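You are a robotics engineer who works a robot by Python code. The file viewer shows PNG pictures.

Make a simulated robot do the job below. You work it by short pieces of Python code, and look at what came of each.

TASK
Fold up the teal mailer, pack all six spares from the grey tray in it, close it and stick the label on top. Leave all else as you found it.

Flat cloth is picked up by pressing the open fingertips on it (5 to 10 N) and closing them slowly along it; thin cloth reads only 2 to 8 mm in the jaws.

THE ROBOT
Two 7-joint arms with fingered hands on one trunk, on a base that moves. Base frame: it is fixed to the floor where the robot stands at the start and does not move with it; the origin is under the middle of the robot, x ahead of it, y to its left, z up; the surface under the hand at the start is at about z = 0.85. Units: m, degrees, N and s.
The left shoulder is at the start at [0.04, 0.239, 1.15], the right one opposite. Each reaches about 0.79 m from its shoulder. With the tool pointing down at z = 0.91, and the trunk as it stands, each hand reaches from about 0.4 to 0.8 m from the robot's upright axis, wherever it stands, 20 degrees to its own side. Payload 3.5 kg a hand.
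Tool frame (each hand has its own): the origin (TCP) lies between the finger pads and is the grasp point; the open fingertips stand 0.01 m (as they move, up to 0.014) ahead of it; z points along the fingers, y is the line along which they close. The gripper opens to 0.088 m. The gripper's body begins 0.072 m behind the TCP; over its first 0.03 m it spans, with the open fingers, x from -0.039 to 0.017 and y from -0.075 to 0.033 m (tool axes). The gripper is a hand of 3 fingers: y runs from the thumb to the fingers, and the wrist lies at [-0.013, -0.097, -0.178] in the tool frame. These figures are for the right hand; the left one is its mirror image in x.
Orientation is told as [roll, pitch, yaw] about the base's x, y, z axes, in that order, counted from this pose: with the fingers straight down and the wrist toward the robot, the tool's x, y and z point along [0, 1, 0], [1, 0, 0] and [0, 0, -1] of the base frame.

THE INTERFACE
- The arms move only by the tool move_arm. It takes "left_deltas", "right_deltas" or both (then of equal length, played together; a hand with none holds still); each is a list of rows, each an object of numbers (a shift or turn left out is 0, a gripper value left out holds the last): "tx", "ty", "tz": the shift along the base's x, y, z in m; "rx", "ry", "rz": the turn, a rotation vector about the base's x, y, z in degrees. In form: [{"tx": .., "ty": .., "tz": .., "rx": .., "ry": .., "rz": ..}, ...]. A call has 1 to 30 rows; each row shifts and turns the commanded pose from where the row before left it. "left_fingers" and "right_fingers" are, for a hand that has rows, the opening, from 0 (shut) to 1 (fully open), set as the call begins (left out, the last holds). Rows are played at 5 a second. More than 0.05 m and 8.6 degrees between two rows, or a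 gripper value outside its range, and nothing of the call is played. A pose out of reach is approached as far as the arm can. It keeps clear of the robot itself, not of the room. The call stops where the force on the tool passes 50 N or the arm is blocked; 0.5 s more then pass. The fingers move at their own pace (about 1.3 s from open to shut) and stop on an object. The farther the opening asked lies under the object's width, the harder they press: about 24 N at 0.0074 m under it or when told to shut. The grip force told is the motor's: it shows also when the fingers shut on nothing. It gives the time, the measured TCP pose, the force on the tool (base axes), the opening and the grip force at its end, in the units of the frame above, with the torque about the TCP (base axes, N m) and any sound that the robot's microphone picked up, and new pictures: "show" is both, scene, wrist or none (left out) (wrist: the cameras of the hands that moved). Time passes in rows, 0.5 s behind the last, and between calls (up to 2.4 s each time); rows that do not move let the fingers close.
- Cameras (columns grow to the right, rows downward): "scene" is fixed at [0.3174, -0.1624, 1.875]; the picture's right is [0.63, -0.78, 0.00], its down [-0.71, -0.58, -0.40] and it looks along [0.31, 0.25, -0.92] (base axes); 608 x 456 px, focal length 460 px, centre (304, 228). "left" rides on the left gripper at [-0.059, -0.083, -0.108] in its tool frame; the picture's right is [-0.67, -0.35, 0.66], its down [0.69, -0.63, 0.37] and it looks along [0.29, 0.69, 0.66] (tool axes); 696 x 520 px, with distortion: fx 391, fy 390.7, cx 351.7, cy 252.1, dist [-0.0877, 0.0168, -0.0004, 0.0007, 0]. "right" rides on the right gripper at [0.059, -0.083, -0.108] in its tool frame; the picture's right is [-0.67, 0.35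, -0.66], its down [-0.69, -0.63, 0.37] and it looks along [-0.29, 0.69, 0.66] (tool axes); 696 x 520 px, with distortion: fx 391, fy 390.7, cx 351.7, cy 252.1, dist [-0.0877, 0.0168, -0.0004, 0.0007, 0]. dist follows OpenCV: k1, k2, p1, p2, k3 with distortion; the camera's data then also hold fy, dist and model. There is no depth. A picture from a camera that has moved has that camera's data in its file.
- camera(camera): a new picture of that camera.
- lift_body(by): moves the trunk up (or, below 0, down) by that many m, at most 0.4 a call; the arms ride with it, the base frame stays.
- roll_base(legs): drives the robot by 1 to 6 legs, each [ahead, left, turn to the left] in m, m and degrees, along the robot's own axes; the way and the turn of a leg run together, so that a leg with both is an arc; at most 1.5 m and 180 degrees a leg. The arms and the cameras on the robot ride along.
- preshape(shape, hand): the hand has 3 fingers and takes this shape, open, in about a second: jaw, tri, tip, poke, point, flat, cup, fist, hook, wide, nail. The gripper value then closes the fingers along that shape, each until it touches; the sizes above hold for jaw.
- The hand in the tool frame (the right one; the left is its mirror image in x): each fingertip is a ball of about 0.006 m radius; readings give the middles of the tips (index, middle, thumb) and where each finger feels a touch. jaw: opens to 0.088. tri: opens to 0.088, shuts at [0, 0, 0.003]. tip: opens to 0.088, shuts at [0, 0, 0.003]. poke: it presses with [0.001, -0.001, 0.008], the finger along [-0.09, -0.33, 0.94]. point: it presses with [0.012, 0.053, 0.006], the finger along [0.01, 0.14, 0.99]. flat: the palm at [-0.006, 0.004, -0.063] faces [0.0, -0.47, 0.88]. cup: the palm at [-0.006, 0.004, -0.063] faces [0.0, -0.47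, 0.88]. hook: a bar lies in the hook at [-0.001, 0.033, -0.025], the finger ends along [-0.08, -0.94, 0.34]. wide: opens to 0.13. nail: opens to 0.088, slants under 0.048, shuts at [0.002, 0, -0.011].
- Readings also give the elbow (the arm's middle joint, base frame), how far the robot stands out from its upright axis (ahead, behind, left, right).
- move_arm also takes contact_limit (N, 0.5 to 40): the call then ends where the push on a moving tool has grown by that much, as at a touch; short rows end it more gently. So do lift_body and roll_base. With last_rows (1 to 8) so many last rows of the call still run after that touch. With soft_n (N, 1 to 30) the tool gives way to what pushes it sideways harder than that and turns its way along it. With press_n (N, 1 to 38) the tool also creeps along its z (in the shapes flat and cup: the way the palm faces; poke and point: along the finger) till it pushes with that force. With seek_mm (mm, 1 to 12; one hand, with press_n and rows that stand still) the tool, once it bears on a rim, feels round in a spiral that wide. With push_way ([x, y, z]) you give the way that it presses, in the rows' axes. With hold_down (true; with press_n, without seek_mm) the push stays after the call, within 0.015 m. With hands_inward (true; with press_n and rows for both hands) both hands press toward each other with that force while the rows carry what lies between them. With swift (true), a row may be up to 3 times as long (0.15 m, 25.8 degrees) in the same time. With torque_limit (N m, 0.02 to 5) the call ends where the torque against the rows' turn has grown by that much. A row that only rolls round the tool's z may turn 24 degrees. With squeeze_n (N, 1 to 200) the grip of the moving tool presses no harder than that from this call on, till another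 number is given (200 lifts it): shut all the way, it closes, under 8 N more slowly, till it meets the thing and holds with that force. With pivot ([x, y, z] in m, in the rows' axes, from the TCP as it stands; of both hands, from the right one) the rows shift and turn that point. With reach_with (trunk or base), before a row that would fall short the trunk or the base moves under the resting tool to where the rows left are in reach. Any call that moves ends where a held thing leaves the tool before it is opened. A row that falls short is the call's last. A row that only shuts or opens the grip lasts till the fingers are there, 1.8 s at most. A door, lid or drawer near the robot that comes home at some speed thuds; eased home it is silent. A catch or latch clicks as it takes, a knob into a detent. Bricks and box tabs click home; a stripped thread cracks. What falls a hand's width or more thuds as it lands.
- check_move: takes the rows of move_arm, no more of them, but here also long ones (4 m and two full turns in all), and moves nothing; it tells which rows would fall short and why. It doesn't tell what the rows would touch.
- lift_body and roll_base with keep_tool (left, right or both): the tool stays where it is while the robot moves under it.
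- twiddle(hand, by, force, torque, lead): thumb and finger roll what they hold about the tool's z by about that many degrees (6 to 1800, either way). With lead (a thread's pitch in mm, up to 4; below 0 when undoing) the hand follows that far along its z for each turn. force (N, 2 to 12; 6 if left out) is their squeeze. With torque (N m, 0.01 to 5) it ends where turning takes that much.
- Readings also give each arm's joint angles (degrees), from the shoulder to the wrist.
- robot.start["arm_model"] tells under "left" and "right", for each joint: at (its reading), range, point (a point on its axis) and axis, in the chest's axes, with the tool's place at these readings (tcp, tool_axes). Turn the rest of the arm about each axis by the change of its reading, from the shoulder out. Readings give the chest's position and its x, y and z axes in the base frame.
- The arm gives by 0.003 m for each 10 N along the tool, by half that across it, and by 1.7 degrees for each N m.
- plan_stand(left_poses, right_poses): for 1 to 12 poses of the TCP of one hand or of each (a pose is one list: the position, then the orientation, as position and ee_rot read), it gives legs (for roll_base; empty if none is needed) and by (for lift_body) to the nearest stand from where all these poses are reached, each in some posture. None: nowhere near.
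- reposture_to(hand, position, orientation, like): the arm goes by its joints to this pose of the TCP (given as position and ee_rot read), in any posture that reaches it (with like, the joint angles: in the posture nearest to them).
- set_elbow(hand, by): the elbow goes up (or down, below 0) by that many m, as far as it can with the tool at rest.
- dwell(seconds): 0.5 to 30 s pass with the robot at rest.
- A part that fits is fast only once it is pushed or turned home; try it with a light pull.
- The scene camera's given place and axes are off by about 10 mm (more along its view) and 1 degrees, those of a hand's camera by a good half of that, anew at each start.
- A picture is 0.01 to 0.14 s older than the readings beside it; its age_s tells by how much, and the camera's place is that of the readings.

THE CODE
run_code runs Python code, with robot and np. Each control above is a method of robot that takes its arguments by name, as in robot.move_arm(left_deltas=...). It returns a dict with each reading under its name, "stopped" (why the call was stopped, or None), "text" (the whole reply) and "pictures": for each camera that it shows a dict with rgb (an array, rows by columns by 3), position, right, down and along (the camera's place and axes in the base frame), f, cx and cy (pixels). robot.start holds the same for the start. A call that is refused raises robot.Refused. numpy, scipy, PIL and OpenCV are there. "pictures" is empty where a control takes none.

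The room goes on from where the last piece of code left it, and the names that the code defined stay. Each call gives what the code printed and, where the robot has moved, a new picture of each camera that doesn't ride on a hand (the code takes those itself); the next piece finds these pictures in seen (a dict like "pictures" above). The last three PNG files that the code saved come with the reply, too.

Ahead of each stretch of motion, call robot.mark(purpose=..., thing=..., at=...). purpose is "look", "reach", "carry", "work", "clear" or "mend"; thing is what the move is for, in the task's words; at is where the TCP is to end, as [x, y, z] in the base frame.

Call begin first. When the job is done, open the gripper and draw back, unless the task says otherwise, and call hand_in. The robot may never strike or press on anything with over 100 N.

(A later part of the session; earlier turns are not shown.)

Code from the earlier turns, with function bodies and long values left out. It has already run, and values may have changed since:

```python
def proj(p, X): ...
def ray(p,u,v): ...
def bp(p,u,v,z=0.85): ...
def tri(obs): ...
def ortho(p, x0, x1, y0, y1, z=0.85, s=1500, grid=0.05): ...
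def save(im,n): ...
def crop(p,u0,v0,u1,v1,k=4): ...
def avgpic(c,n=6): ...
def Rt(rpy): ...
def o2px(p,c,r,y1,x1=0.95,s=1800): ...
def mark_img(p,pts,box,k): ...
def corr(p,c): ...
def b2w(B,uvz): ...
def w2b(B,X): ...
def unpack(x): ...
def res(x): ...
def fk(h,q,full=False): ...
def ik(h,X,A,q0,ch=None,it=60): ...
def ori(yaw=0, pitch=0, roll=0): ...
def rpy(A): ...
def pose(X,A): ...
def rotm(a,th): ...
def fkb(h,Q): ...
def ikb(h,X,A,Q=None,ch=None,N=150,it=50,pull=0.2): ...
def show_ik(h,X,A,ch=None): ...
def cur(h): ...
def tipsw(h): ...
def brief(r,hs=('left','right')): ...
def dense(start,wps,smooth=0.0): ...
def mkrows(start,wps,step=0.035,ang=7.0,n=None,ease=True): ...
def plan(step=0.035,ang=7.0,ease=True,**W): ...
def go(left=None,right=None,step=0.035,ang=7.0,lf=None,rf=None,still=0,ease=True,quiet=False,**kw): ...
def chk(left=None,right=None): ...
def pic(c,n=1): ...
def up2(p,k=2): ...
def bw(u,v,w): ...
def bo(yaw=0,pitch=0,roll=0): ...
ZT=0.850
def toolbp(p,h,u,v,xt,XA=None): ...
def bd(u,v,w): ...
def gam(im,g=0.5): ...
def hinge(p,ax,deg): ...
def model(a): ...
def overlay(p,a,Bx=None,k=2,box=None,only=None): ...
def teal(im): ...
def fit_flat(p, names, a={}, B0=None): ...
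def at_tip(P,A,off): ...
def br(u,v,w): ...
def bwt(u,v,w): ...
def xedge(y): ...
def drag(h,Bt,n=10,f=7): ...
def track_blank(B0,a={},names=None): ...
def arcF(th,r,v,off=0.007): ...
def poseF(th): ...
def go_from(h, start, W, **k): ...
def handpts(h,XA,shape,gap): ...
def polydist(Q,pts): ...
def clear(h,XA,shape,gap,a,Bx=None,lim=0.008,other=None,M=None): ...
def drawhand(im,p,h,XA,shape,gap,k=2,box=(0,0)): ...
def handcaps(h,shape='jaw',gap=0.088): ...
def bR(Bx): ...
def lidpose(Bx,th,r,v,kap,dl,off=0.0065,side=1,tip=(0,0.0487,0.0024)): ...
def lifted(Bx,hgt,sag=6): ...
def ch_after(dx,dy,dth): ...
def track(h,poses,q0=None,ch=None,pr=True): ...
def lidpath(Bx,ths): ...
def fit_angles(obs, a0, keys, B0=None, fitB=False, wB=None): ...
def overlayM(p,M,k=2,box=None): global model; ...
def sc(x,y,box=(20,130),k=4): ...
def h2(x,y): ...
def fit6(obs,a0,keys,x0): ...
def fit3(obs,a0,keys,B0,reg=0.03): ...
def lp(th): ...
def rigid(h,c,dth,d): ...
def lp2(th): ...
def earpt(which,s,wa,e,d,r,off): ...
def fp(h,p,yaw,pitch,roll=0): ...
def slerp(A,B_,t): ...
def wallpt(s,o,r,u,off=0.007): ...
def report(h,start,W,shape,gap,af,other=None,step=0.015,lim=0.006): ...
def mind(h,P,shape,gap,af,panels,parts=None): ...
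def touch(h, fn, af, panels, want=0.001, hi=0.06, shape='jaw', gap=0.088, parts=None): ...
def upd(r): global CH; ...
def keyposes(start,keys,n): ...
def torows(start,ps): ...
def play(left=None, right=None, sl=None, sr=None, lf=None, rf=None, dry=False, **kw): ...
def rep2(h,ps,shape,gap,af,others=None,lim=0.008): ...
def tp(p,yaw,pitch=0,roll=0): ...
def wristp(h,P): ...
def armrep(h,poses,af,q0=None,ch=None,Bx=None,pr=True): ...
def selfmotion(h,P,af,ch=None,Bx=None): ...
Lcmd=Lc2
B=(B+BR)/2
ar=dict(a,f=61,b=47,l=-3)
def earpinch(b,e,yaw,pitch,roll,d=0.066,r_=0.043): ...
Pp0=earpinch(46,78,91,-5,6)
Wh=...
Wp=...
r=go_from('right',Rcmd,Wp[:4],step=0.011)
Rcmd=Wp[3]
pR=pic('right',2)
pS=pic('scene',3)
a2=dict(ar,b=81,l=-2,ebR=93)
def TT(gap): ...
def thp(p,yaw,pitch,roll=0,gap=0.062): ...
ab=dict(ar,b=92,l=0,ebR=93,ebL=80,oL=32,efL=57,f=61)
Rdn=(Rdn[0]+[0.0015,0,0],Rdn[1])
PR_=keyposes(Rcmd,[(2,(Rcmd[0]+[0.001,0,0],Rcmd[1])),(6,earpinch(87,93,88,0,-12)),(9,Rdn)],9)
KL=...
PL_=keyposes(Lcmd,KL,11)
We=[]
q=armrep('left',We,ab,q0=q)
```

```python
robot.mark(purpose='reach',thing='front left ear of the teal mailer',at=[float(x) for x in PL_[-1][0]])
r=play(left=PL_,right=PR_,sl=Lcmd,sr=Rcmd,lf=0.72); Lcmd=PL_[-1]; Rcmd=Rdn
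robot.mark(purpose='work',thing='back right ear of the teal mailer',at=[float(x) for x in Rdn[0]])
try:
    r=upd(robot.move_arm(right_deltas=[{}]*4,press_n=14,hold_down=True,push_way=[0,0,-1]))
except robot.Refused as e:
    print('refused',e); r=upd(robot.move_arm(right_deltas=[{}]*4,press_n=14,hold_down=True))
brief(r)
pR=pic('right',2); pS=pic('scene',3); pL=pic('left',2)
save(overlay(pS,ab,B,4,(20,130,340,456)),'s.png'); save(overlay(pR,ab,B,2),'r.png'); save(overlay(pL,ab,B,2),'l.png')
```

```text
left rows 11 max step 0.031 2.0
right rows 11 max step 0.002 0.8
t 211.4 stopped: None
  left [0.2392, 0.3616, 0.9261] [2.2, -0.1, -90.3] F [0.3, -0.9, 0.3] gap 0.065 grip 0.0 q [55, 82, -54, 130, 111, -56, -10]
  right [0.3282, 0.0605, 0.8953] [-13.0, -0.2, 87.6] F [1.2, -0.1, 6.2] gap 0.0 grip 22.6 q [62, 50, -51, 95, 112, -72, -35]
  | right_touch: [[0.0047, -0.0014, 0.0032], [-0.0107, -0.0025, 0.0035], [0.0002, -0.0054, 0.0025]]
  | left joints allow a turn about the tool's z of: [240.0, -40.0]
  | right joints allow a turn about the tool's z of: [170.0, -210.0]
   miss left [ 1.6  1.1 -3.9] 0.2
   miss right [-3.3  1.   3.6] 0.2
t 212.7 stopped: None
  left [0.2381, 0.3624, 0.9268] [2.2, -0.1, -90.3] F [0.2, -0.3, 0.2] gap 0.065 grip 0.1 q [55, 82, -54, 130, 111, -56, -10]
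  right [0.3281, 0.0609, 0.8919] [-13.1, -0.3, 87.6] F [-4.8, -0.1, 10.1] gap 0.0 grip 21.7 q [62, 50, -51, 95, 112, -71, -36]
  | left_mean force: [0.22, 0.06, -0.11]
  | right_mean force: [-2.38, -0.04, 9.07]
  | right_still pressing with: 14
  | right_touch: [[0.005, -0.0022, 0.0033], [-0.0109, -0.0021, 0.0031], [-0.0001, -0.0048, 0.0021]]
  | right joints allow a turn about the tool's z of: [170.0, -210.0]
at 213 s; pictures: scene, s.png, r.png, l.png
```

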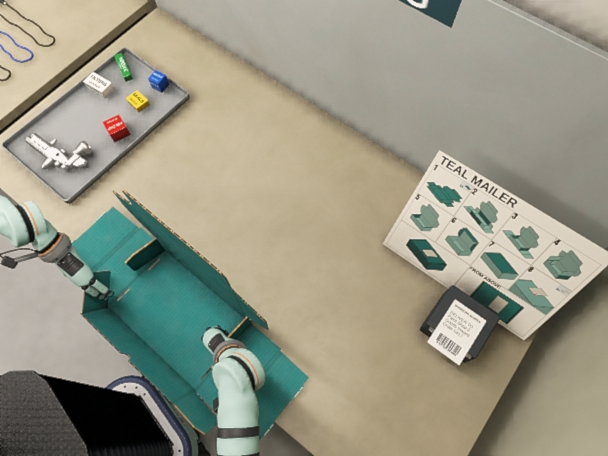

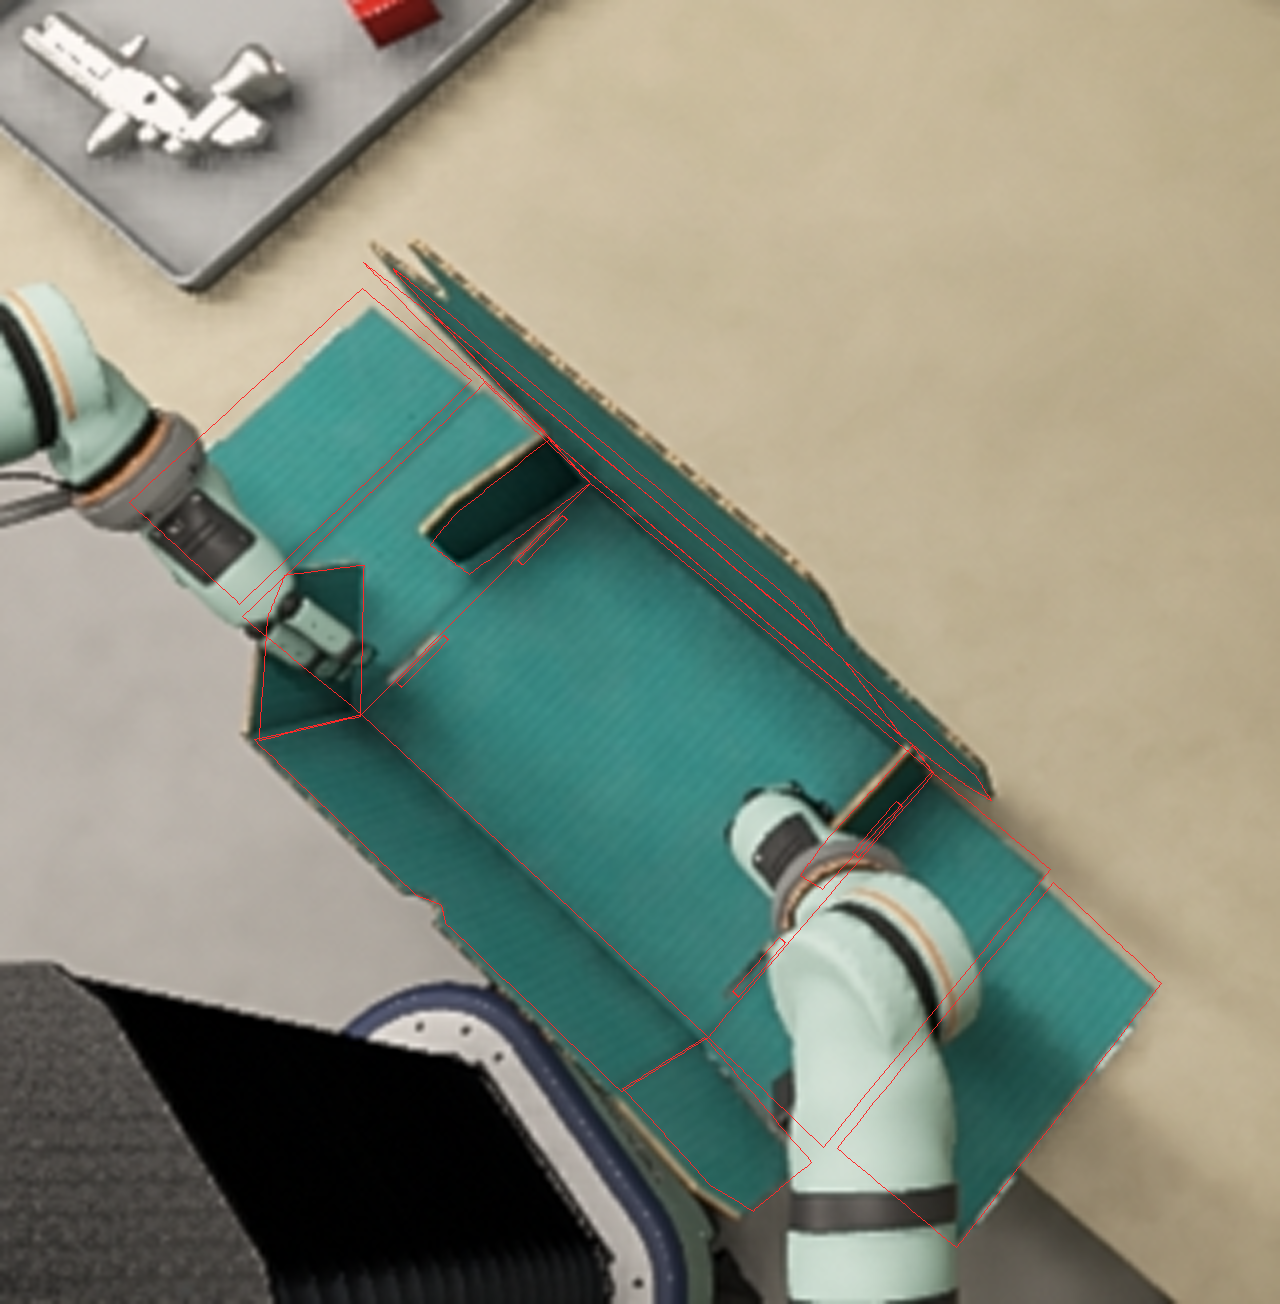

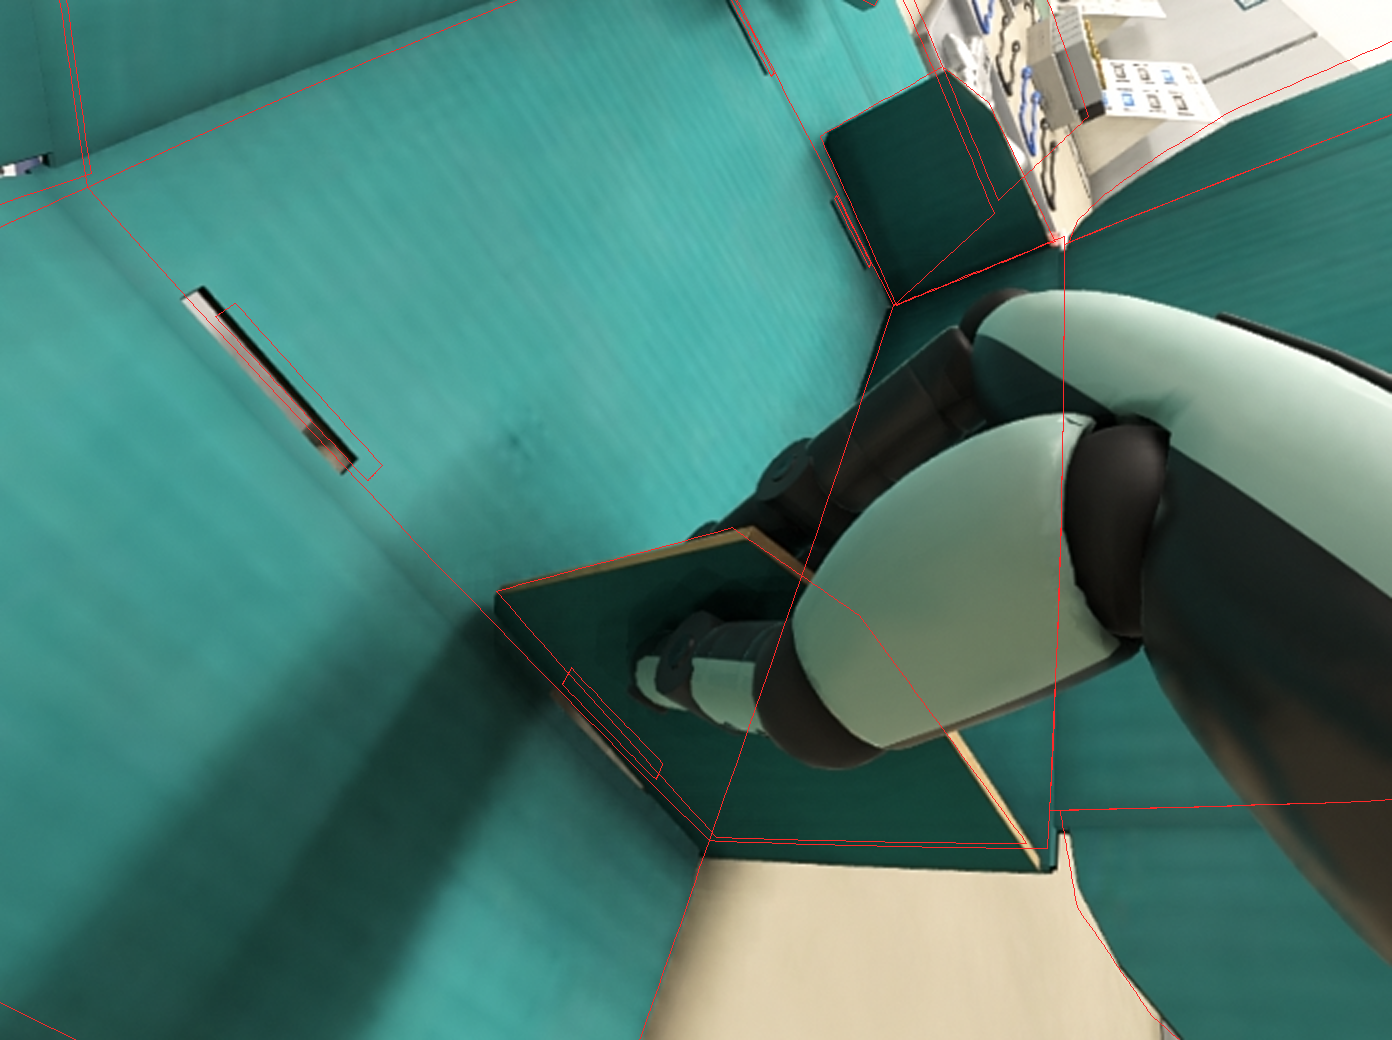

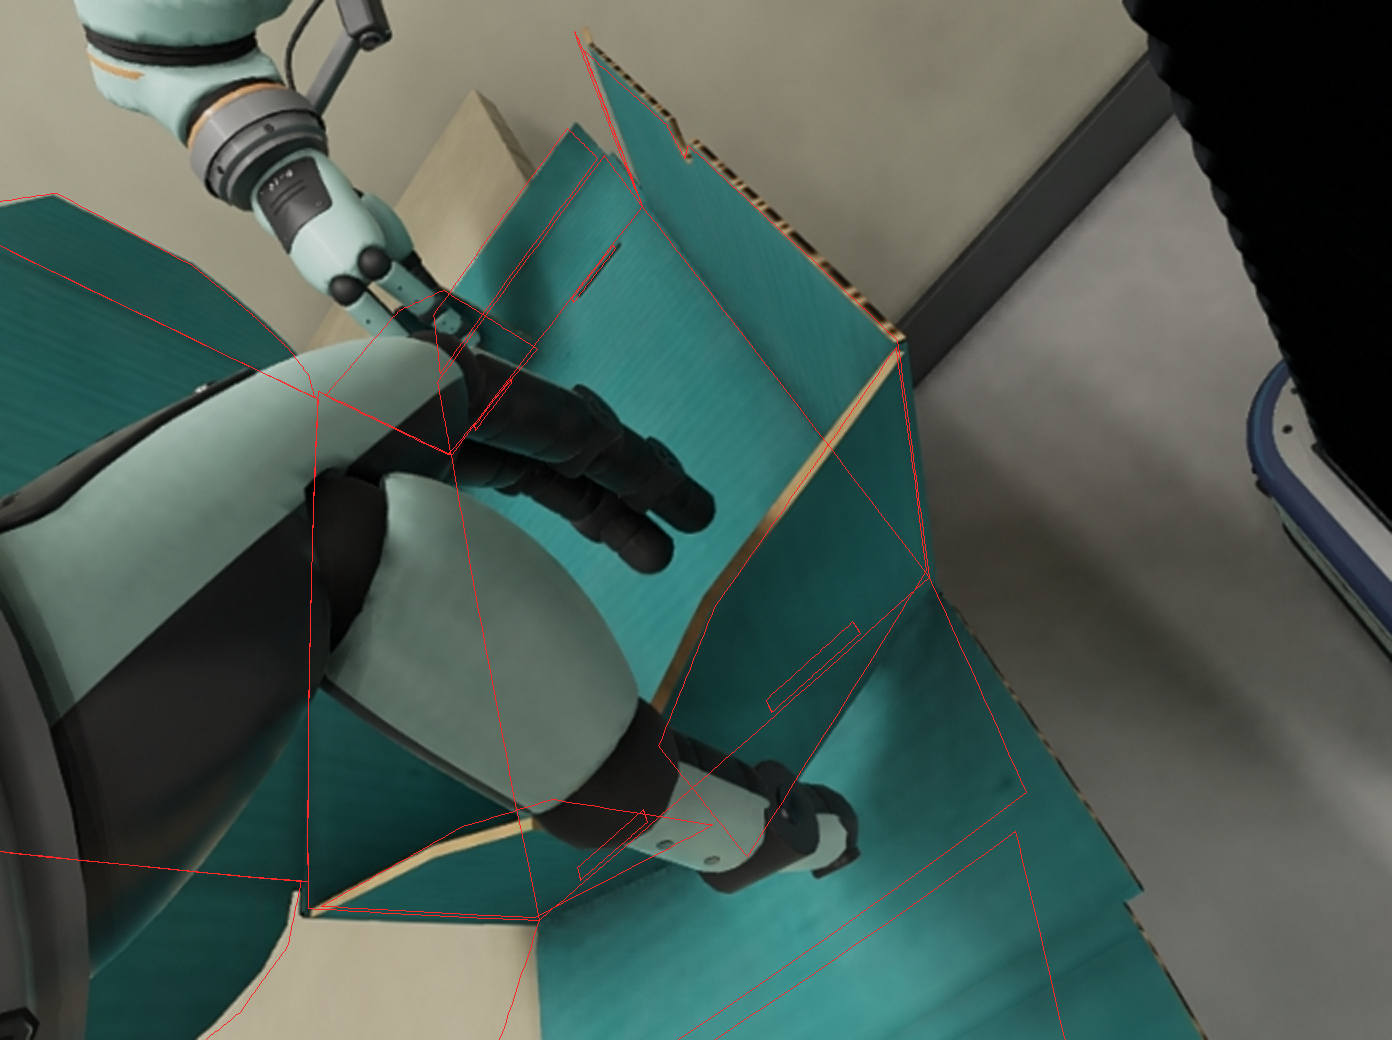

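```python
obs=[(pL,'front',5,h2(905,340)),(pL,'base',3,h2(932,582)),(pL,'base',2,h2(540,921)),(pL,'oL',1,h2(1143,889)),(pL,'iR',1,h2(576,123)),(pL,'dR',5,h2(55,194)),(pS,'iR',2,sc(1156,988)),(pS,'iL',2,sc(374,307)),(pS,'dL',5,sc(372,242)),(pS,'ebL',2,sc(422,529))]
a,Bn=fit3(obs,dict(ab,oL=5,ebL=74),['f','b','l','oL','ebL'],B)
B=Bn.copy(); ab=dict(a)
We=[]
for e in (72,95,120,142,162):
    f=61+9*np.cos(np.radians(e))
    P,off,d=touch('left',lambda off:thp(earpt('f',1,f,e,0.058,0.04,off),-90,0,2,0.064),dict(ab,f=f,efL=e),['efL'],hi=0.03,gap=0.064); We.append(P)
robot.mark(purpose='work',thing='front left ear of the teal mailer',at=[float(x) for x in We[-1][0]])
r=go_from('left',cur('left'),We,step=0.015); Lcmd=We[-1]; brief(r,['right'])
pR=pic('right',2); pS=pic('scene',3); pL=pic('left',2); a2=dict(ab,f=54,efL=162)
save(overlay(pS,a2,B,4,(20,130,340,456)),'s.png'); save(overlay(pL,a2,B,2),'l.png')
```

```text
[0.3054 0.1964] -0.92 {'f': 60.6, 'b': 90.4, 'l': -0.7, 'efL': 57, 'efR': -6.8, 'ebL': 75.5, 'oL': 7.4, 'sL': 3, 'iL': 3, 'ebR': 93} res [1.2 0.5 0.4 0.9 0.6 1.  0.7 0.4 1.5 0. ]
t 216.1 stopped: None
  left [0.2102, 0.2444, 0.901] [1.8, -0.3, -90.8] F [-0.4, 0.7, 1.0] gap 0.0657 grip 0.0 q [64, 58, -63, 129, 89, -63, 18]
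  | left_touch: [-, -, [-0.0054, -0.0357, 0.0059]]
  | right_still pressing with: 14
  | right_touch: [[0.0047, -0.0022, 0.0033], [-0.0108, -0.0015, 0.0027], [-0.0011, -0.0053, 0.002]]
  | left joints allow a turn about the tool's z of: [260.0, -90.0]
   miss [ 0.2 -0.6  1.3]
t 216.1 stopped: None
  right [0.3283, 0.0618, 0.889] [-13.2, -0.2, 87.6] F [-2.9, 1.6, 14.3] gap 0.0 grip 22.0 q [61, 50, -51, 95, 112, -71, -36]
  | left_touch: [-, -, [-0.0054, -0.0357, 0.0059]]
  | right_still pressing with: 14
  | right_touch: [[0.0047, -0.0022, 0.0033], [-0.0108, -0.0015, 0.0027], [-0.0011, -0.0053, 0.002]]
  | left joints allow a turn about the tool's z of: [260.0, -90.0]
at 216 s; pictures: scene, s.png, l.png
```

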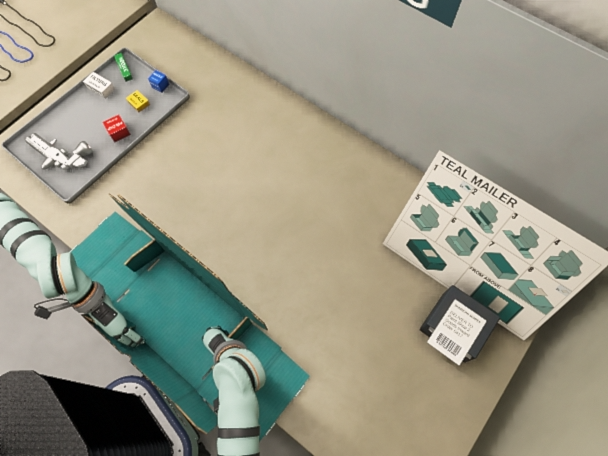

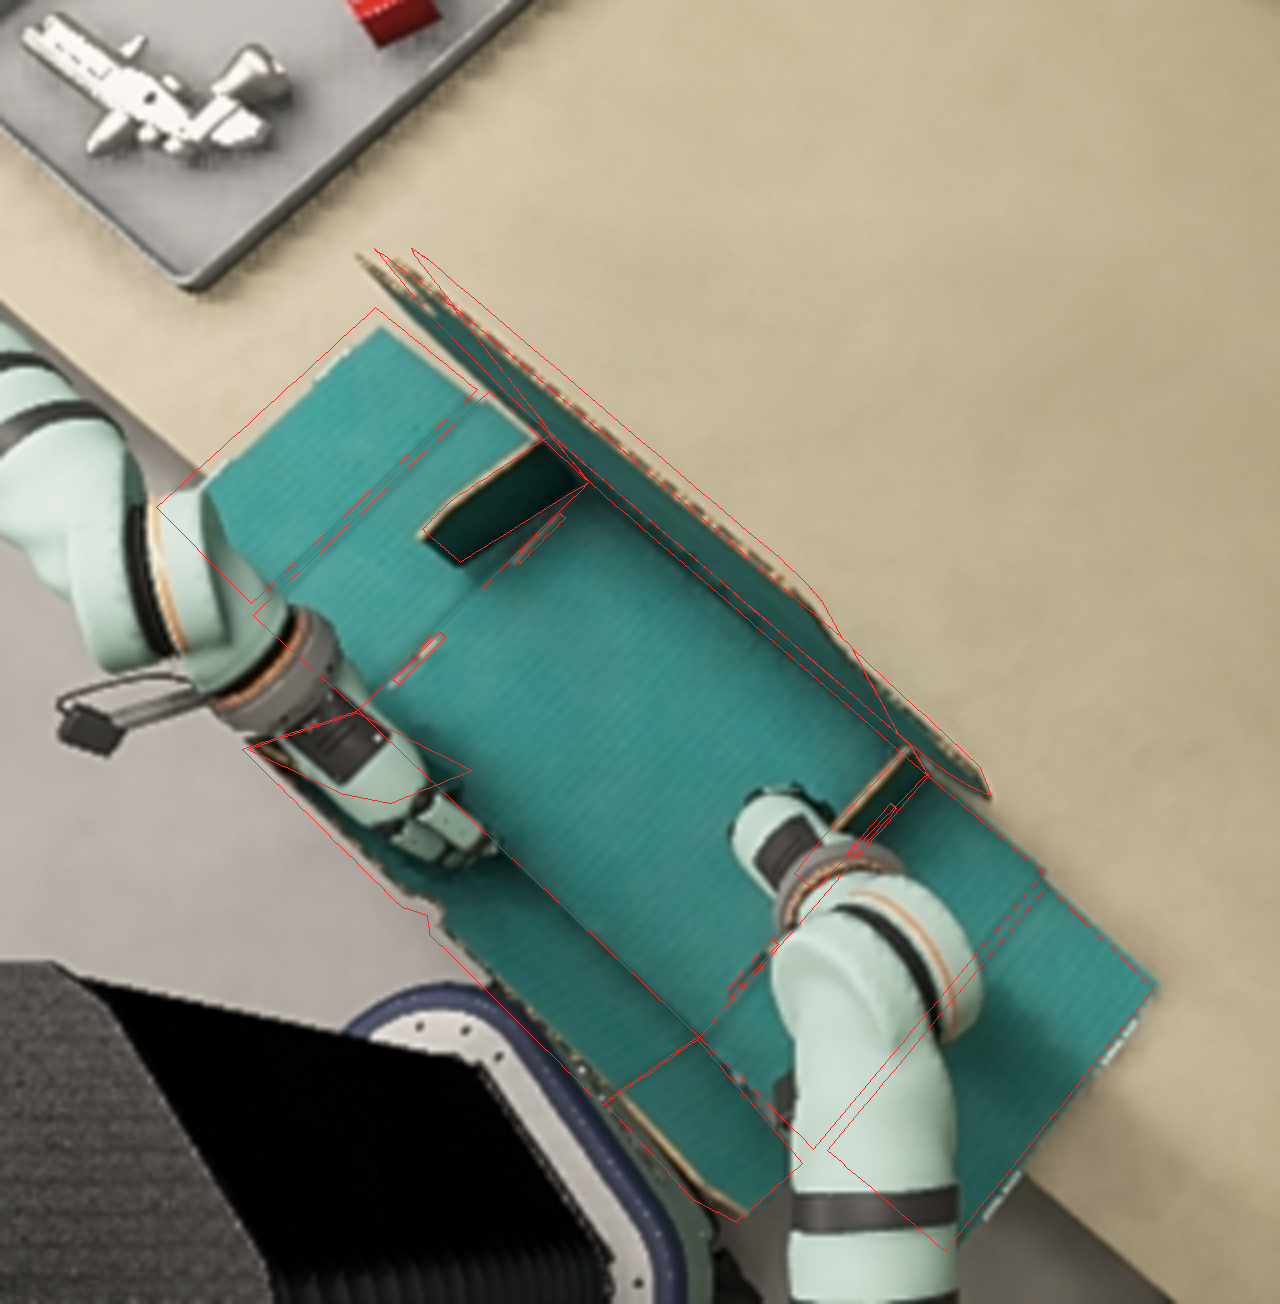

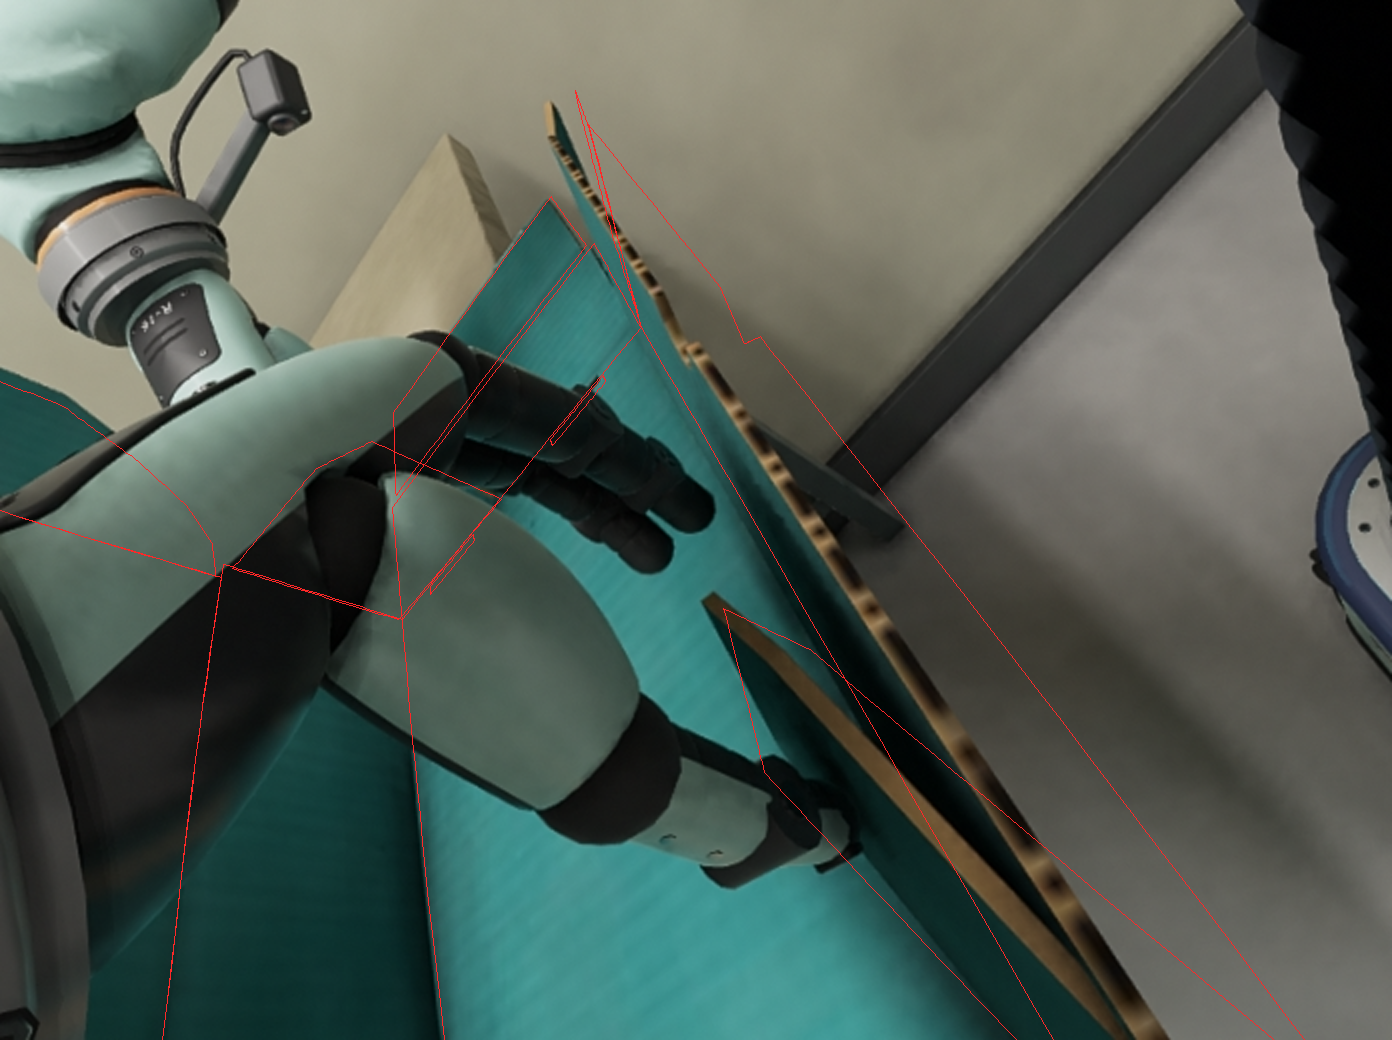

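```python
def fpinch(f,e,roll=2,d=0.063,r_=0.046): return (bw(*earpt('f',1,f,e,d,r_,0)),bo(-90-0.5*(e-90),0,roll))
P0=fpinch(61,92)
W=[thp(earpt('f',1,60,140,0.058,0.042,0.009),-90,0,2,0.052),thp(earpt('f',1,61,112,0.06,0.045,0.012),-91,0,2,0.042),P0]
for e,P in zip((140,112,88),W): print(clear('left',P,'jaw',0.04,dict(ab,efL=e),lim=0.008))
Wd_=[fpinch(f,np.interp(f,[61,80],[92,96]),np.interp(f,[61,88],[2,8])) for f in (70,79,88)]
Pu=fpinch(80,93,7)
for f,P in zip((70,79,88),Wd_): print(clear('left',P,'jaw',0.002,dict(ab,f=f,efL=95),lim=0.012))
robot.mark(purpose='work',thing='front wall of the teal mailer',at=[float(x) for x in Wd_[-1][0]])
r=go_from('left',Lcmd,W,step=0.018,left_fingers=0.45)
r=upd(robot.move_arm(left_deltas=[{}],left_fingers=0.0,squeeze_n=14)); brief(r,['left'])
r=go_from('left',P0,Wd_+[Pu],step=0.011); Lcmd=Pu
pR=pic('right',2); pS=pic('scene',3); pL=pic('left',2); a2=dict(ab,f=80,efL=93,b=92,oL=2)
save(overlay(pS,a2,B,4,(20,130,340,456)),'s.png'); save(overlay(pL,a2,B,2),'l.png')
```

```text
{'thm/efL': 4, 'ttip/efL': -2}
{'thm/efL': 7, 'ttip/efL': 5}
{}
{'thm/efL': 8, 'itip/efL': 0, 'mid/efL': 6, 'mtip/efL': -1, 'idx/efL': 4, 'ttip/efL': 2}
{'thm/efL': 6, 'itip/efL': 2, 'mid/efL': 8, 'mtip/efL': 2, 'idx/efL': 6, 'ttip/efL': 0}
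{'thm/efL': 5, 'itip/efL': 2, 'mid/efL': 9, 'mtip/efL': 2, 'idx/efL': 7, 'ttip/efL': -1}
t 217.9 stopped: None
  left [0.25, 0.3347, 0.9229] [1.6, -0.3, -91.7] F [0.7, -0.1, 0.3] gap 0.0397 grip 0.0 q [59, 76, -56, 126, 110, -59, -8]
  | right_still pressing with: 14
  | right_touch: [[0.0044, -0.0017, 0.0025], [-0.0111, -0.0022, 0.0026], [-0.0012, -0.0053, 0.0022]]
  | left joints allow a turn about the tool's z of: [250.0, -60.0]
   miss [0.9 1.5 1.1]
t 220.0 stopped: None
  left [0.2495, 0.3345, 0.9226] [1.6, -0.2, -91.7] F [0.2, 0.5, 0.2] gap 0.0005 grip 14.2 q [59, 76, -56, 126, 110, -59, -8]
  | left_mean force: [0.16, -0.04, 0.16]
  | left_touch: [[-0.0048, -0.0001, 0.0037], [0.0087, -0.0025, 0.0029], [-0.0006, -0.0042, 0.0009]]
  | right_mean force: [-1.8, -0.14, 13.66]
  | right_still pressing with: 14
  | right_touch: [[0.0047, -0.0018, 0.0025], [-0.0112, -0.0024, 0.0037], [-0.001, -0.0049, 0.0026]]
  | left joints allow a turn about the tool's z of: [250.0, -60.0]
t 221.7 stopped: None
  left [0.269, 0.3326, 0.9085] [6.8, -0.2, -92.5] F [1.8, 1.2, 0.6] gap 0.0017 grip 13.7 q [57, 74, -56, 124, 104, -57, -11]
  | left_touch: [[-0.0041, 0.0006, 0.0013], [0.0042, 0.0001, 0.0034], [-0.0004, -0.0048, 0.0017]]
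  | right_still pressing with: 14
  | right_touch: [[0.005, -0.0019, 0.0031], [-0.0106, -0.0015, 0.0026], [-0.0002, -0.0048, 0.0017]]
  | left joints allow a turn about the tool's z of: [240.0, -100.0]
   miss [-1.3  0.9  1.3]
at 222 s; pictures: scene, s.png, l.png
```

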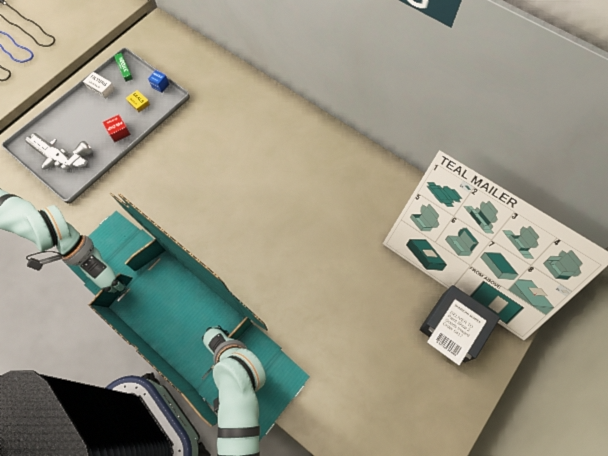

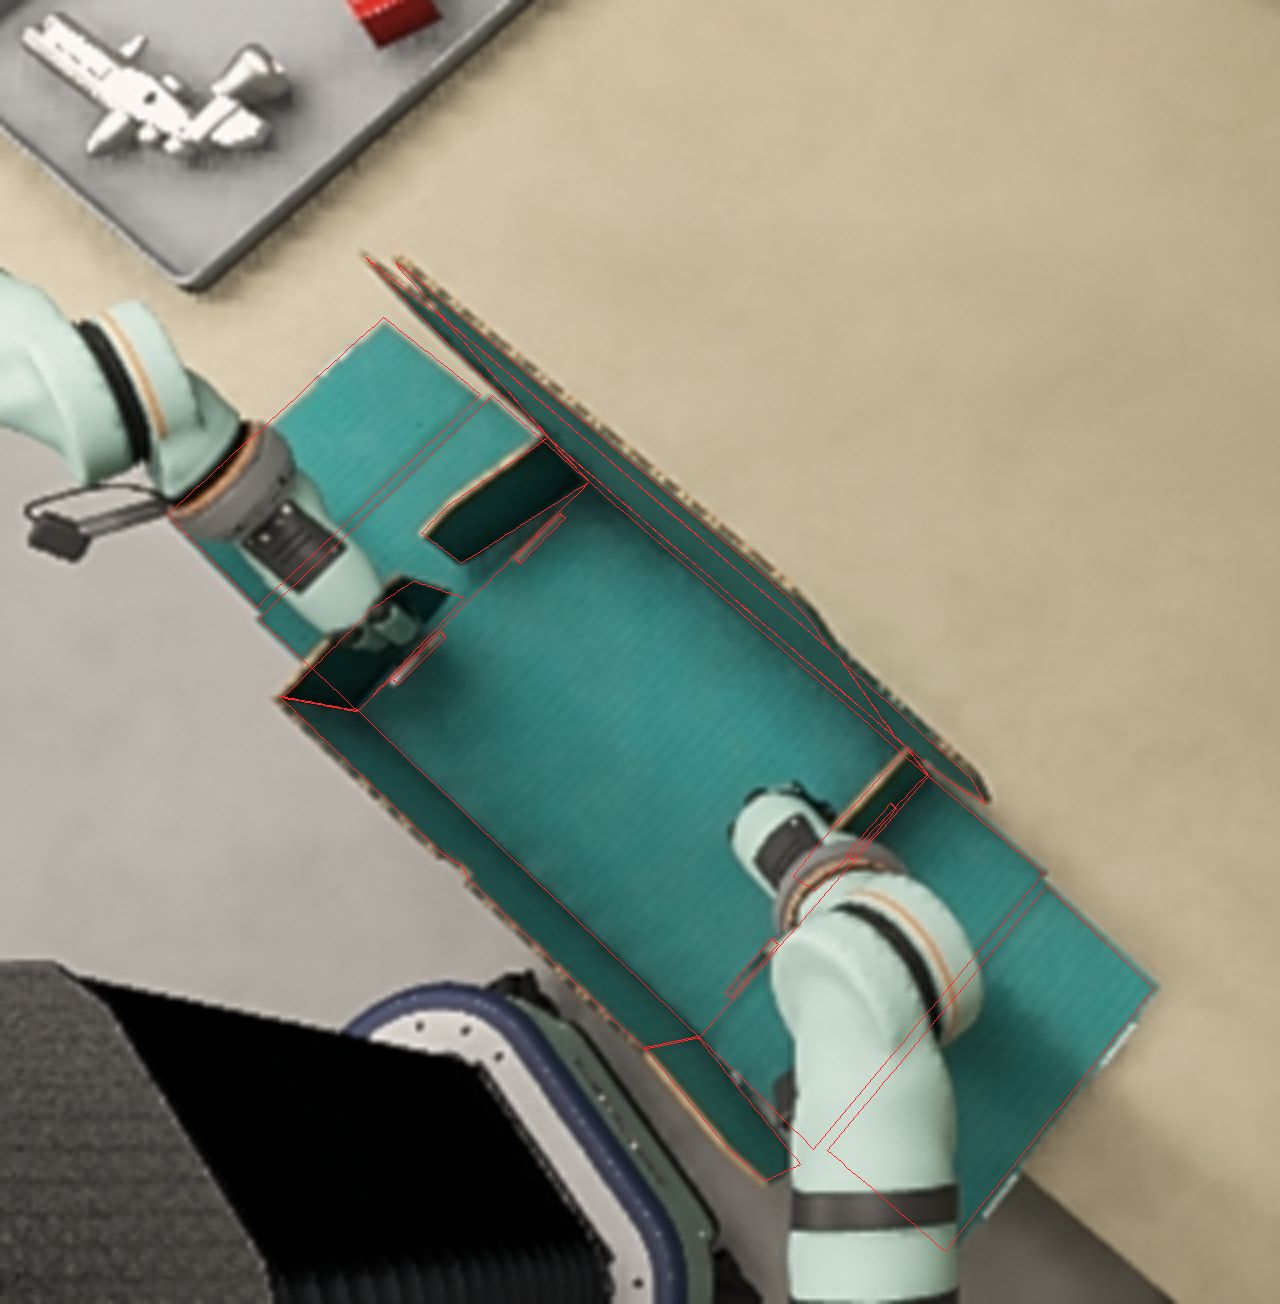

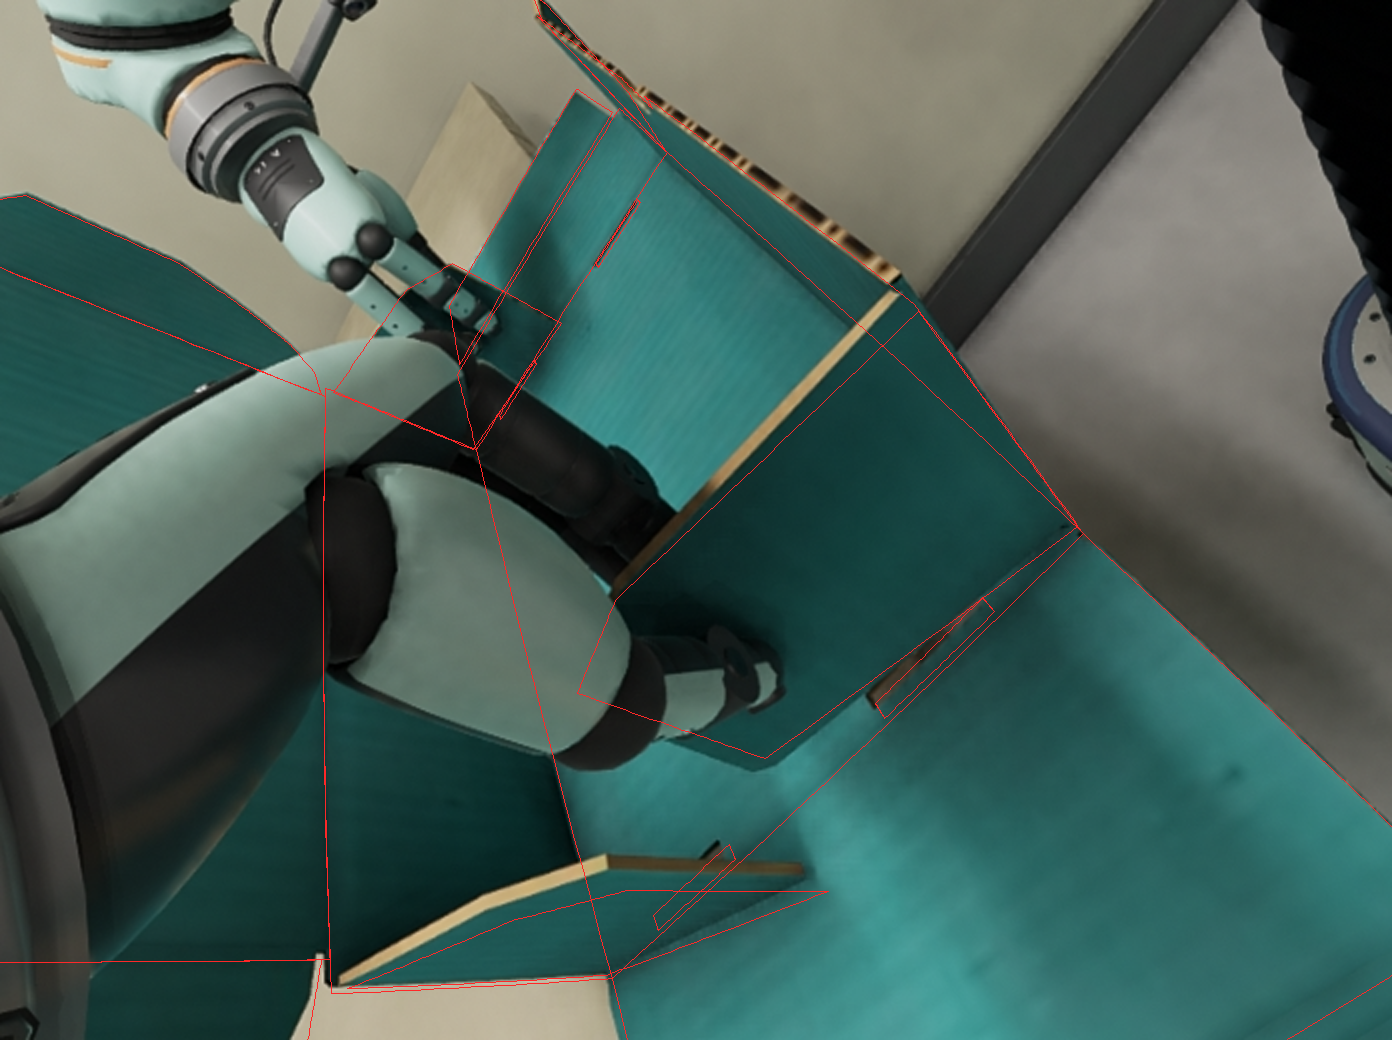

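```python
ab=dict(ab,f=77,efL=85,b=92,oL=3,ebL=78)
g_=0.064
W1=[(Pu[0]+[0.004,0.004,0.001],bo(-90,0,9)),thp((0.0,0.181,0.056),-90,0,12,g_),thp((0.02,0.176,0.052),-90,0,13,g_)]
W2=[thp((0.022,0.157,0.05),-90,0,13,g_),thp((0.022,0.138,0.05),-90,0,13,g_)]
W3=[thp((0.02,0.142,0.075),-90,0,12,g_),thp((0.012,0.16,0.11),-90,-2,10,g_),thp((0.0,0.22,0.135),-88,-8,8,g_),thp((-0.02,0.30,0.125),-86,-16,4,g_)]
report('left',W1[0],W1[1:],'jaw',g_,ab,lim=0.012,step=0.008)
report('left',W2[-1],W3,'jaw',g_,dict(ab,ebL=90,oL=33),lim=0.012,step=0.01)
armrep('left',W1+W2+W3,dict(ab,oL=33))
```

```text
rows 7 {'thm/ebL': (11, 6)}
  rows 22 {'thm/ebL': (-2, 0), 'ttip/ebL': (-6, 0)}
   [0.274 0.336 0.908] [ 56  74 -56 125 100 -55  -9] err 0.0 mar 19 elb [0.15 0.7  1.12] dL 93 table 191
   [0.307 0.339 0.908] [ 57  73 -55 119 101 -55 -15] err 0.0 mar 25 elb [0.15 0.69 1.11] dL 71 table 190
   [0.327 0.334 0.904] [ 58  70 -55 115 101 -56 -17] err 0.0 mar 29 elb [0.16 0.68 1.11] dL 53 table 185
   [0.329 0.315 0.902] [ 59  67 -57 114  98 -57 -14] err 0.0 mar 30 elb [0.17 0.67 1.1 ] dL 47 table 183
   [0.329 0.296 0.902] [ 61  64 -58 113  96 -58 -10] err 0.0 mar 31 elb [0.18 0.65 1.09] dL 46 table 183
   [0.327 0.3   0.927] [ 64  66 -57 114 101 -60 -10] err 0.0 mar 30 elb [0.18 0.66 1.11] dL 48 table 209
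   [0.319 0.318 0.963] [ 64  71 -53 117 111 -61 -12] err 0.0 mar 27 elb [0.17 0.68 1.13] dL 67 table 240
   [0.309 0.379 0.992] [ 54  85 -43 118 128 -57 -27] err 0.0 mar 26 elb [0.11 0.72 1.16] dL 117 table 260
   [0.292 0.461 0.987] [ 23  95 -20 114 155 -58 -55] err 0.0 mar 9 elb [0.05 0.76 1.17] iL 176 table 237
at 222 s; pictures: none, as the robot has not moved
```

```python
robot.mark(purpose='work',thing='back left ear of the teal mailer',at=[float(x) for x in W2[-1][0]])
PL_=keyposes(Lcmd,[(2,Lcmd),(4,W1[0]),(6,W1[1]),(7,W1[2]),(9,W2[0]),(11,W2[1]),(12,W2[1]),(14,W3[0]),(16,W3[1]),(19,W3[2])],19)
r=play(left=PL_,sl=Lcmd,lf=0.72); Lcmd=PL_[-1]; brief(r,['right'])
pR=pic('right',2); pS=pic('scene',3); pL=pic('left',2); a2=dict(ab,oL=25,ebL=88)
save(overlay(pS,a2,B,4,(20,130,340,456)),'s.png'); save(overlay(pL,a2,B,2),'l.png'); save(overlay(pR,a2,B,2),'r.png')
```

```text
left rows 19 max step 0.023 2.2
t 227.2 stopped: None
  left [0.3097, 0.3794, 0.9952] [7.9, -8.2, -89.0] F [0.6, 0.3, -1.2] gap 0.063 grip 0.1 q [55, 85, -44, 119, 128, -56, -27]
  | right_still pressing with: 14
  | right_touch: [[0.0051, -0.002, 0.0031], [-0.0087, -0.0013, 0.0028], [0.0003, -0.0045, 0.0023]]
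  | left joints allow a turn about the tool's z of: [80.0, -120.0]
   miss left [0.4 0.3 3. ] 0.2
t 227.2 stopped: None
  right [0.3292, 0.0601, 0.888] [-13.0, -0.1, 87.5] F [0.4, -1.9, 14.8] gap 0.0 grip 21.9 q [61, 50, -51, 94, 112, -71, -36]
  | right_still pressing with: 14
  | right_touch: [[0.0051, -0.002, 0.0031], [-0.0087, -0.0013, 0.0028], [0.0003, -0.0045, 0.0023]]
  | left joints allow a turn about the tool's z of: [80.0, -120.0]
at 227 s; pictures: scene, s.png, l.png, r.png
```

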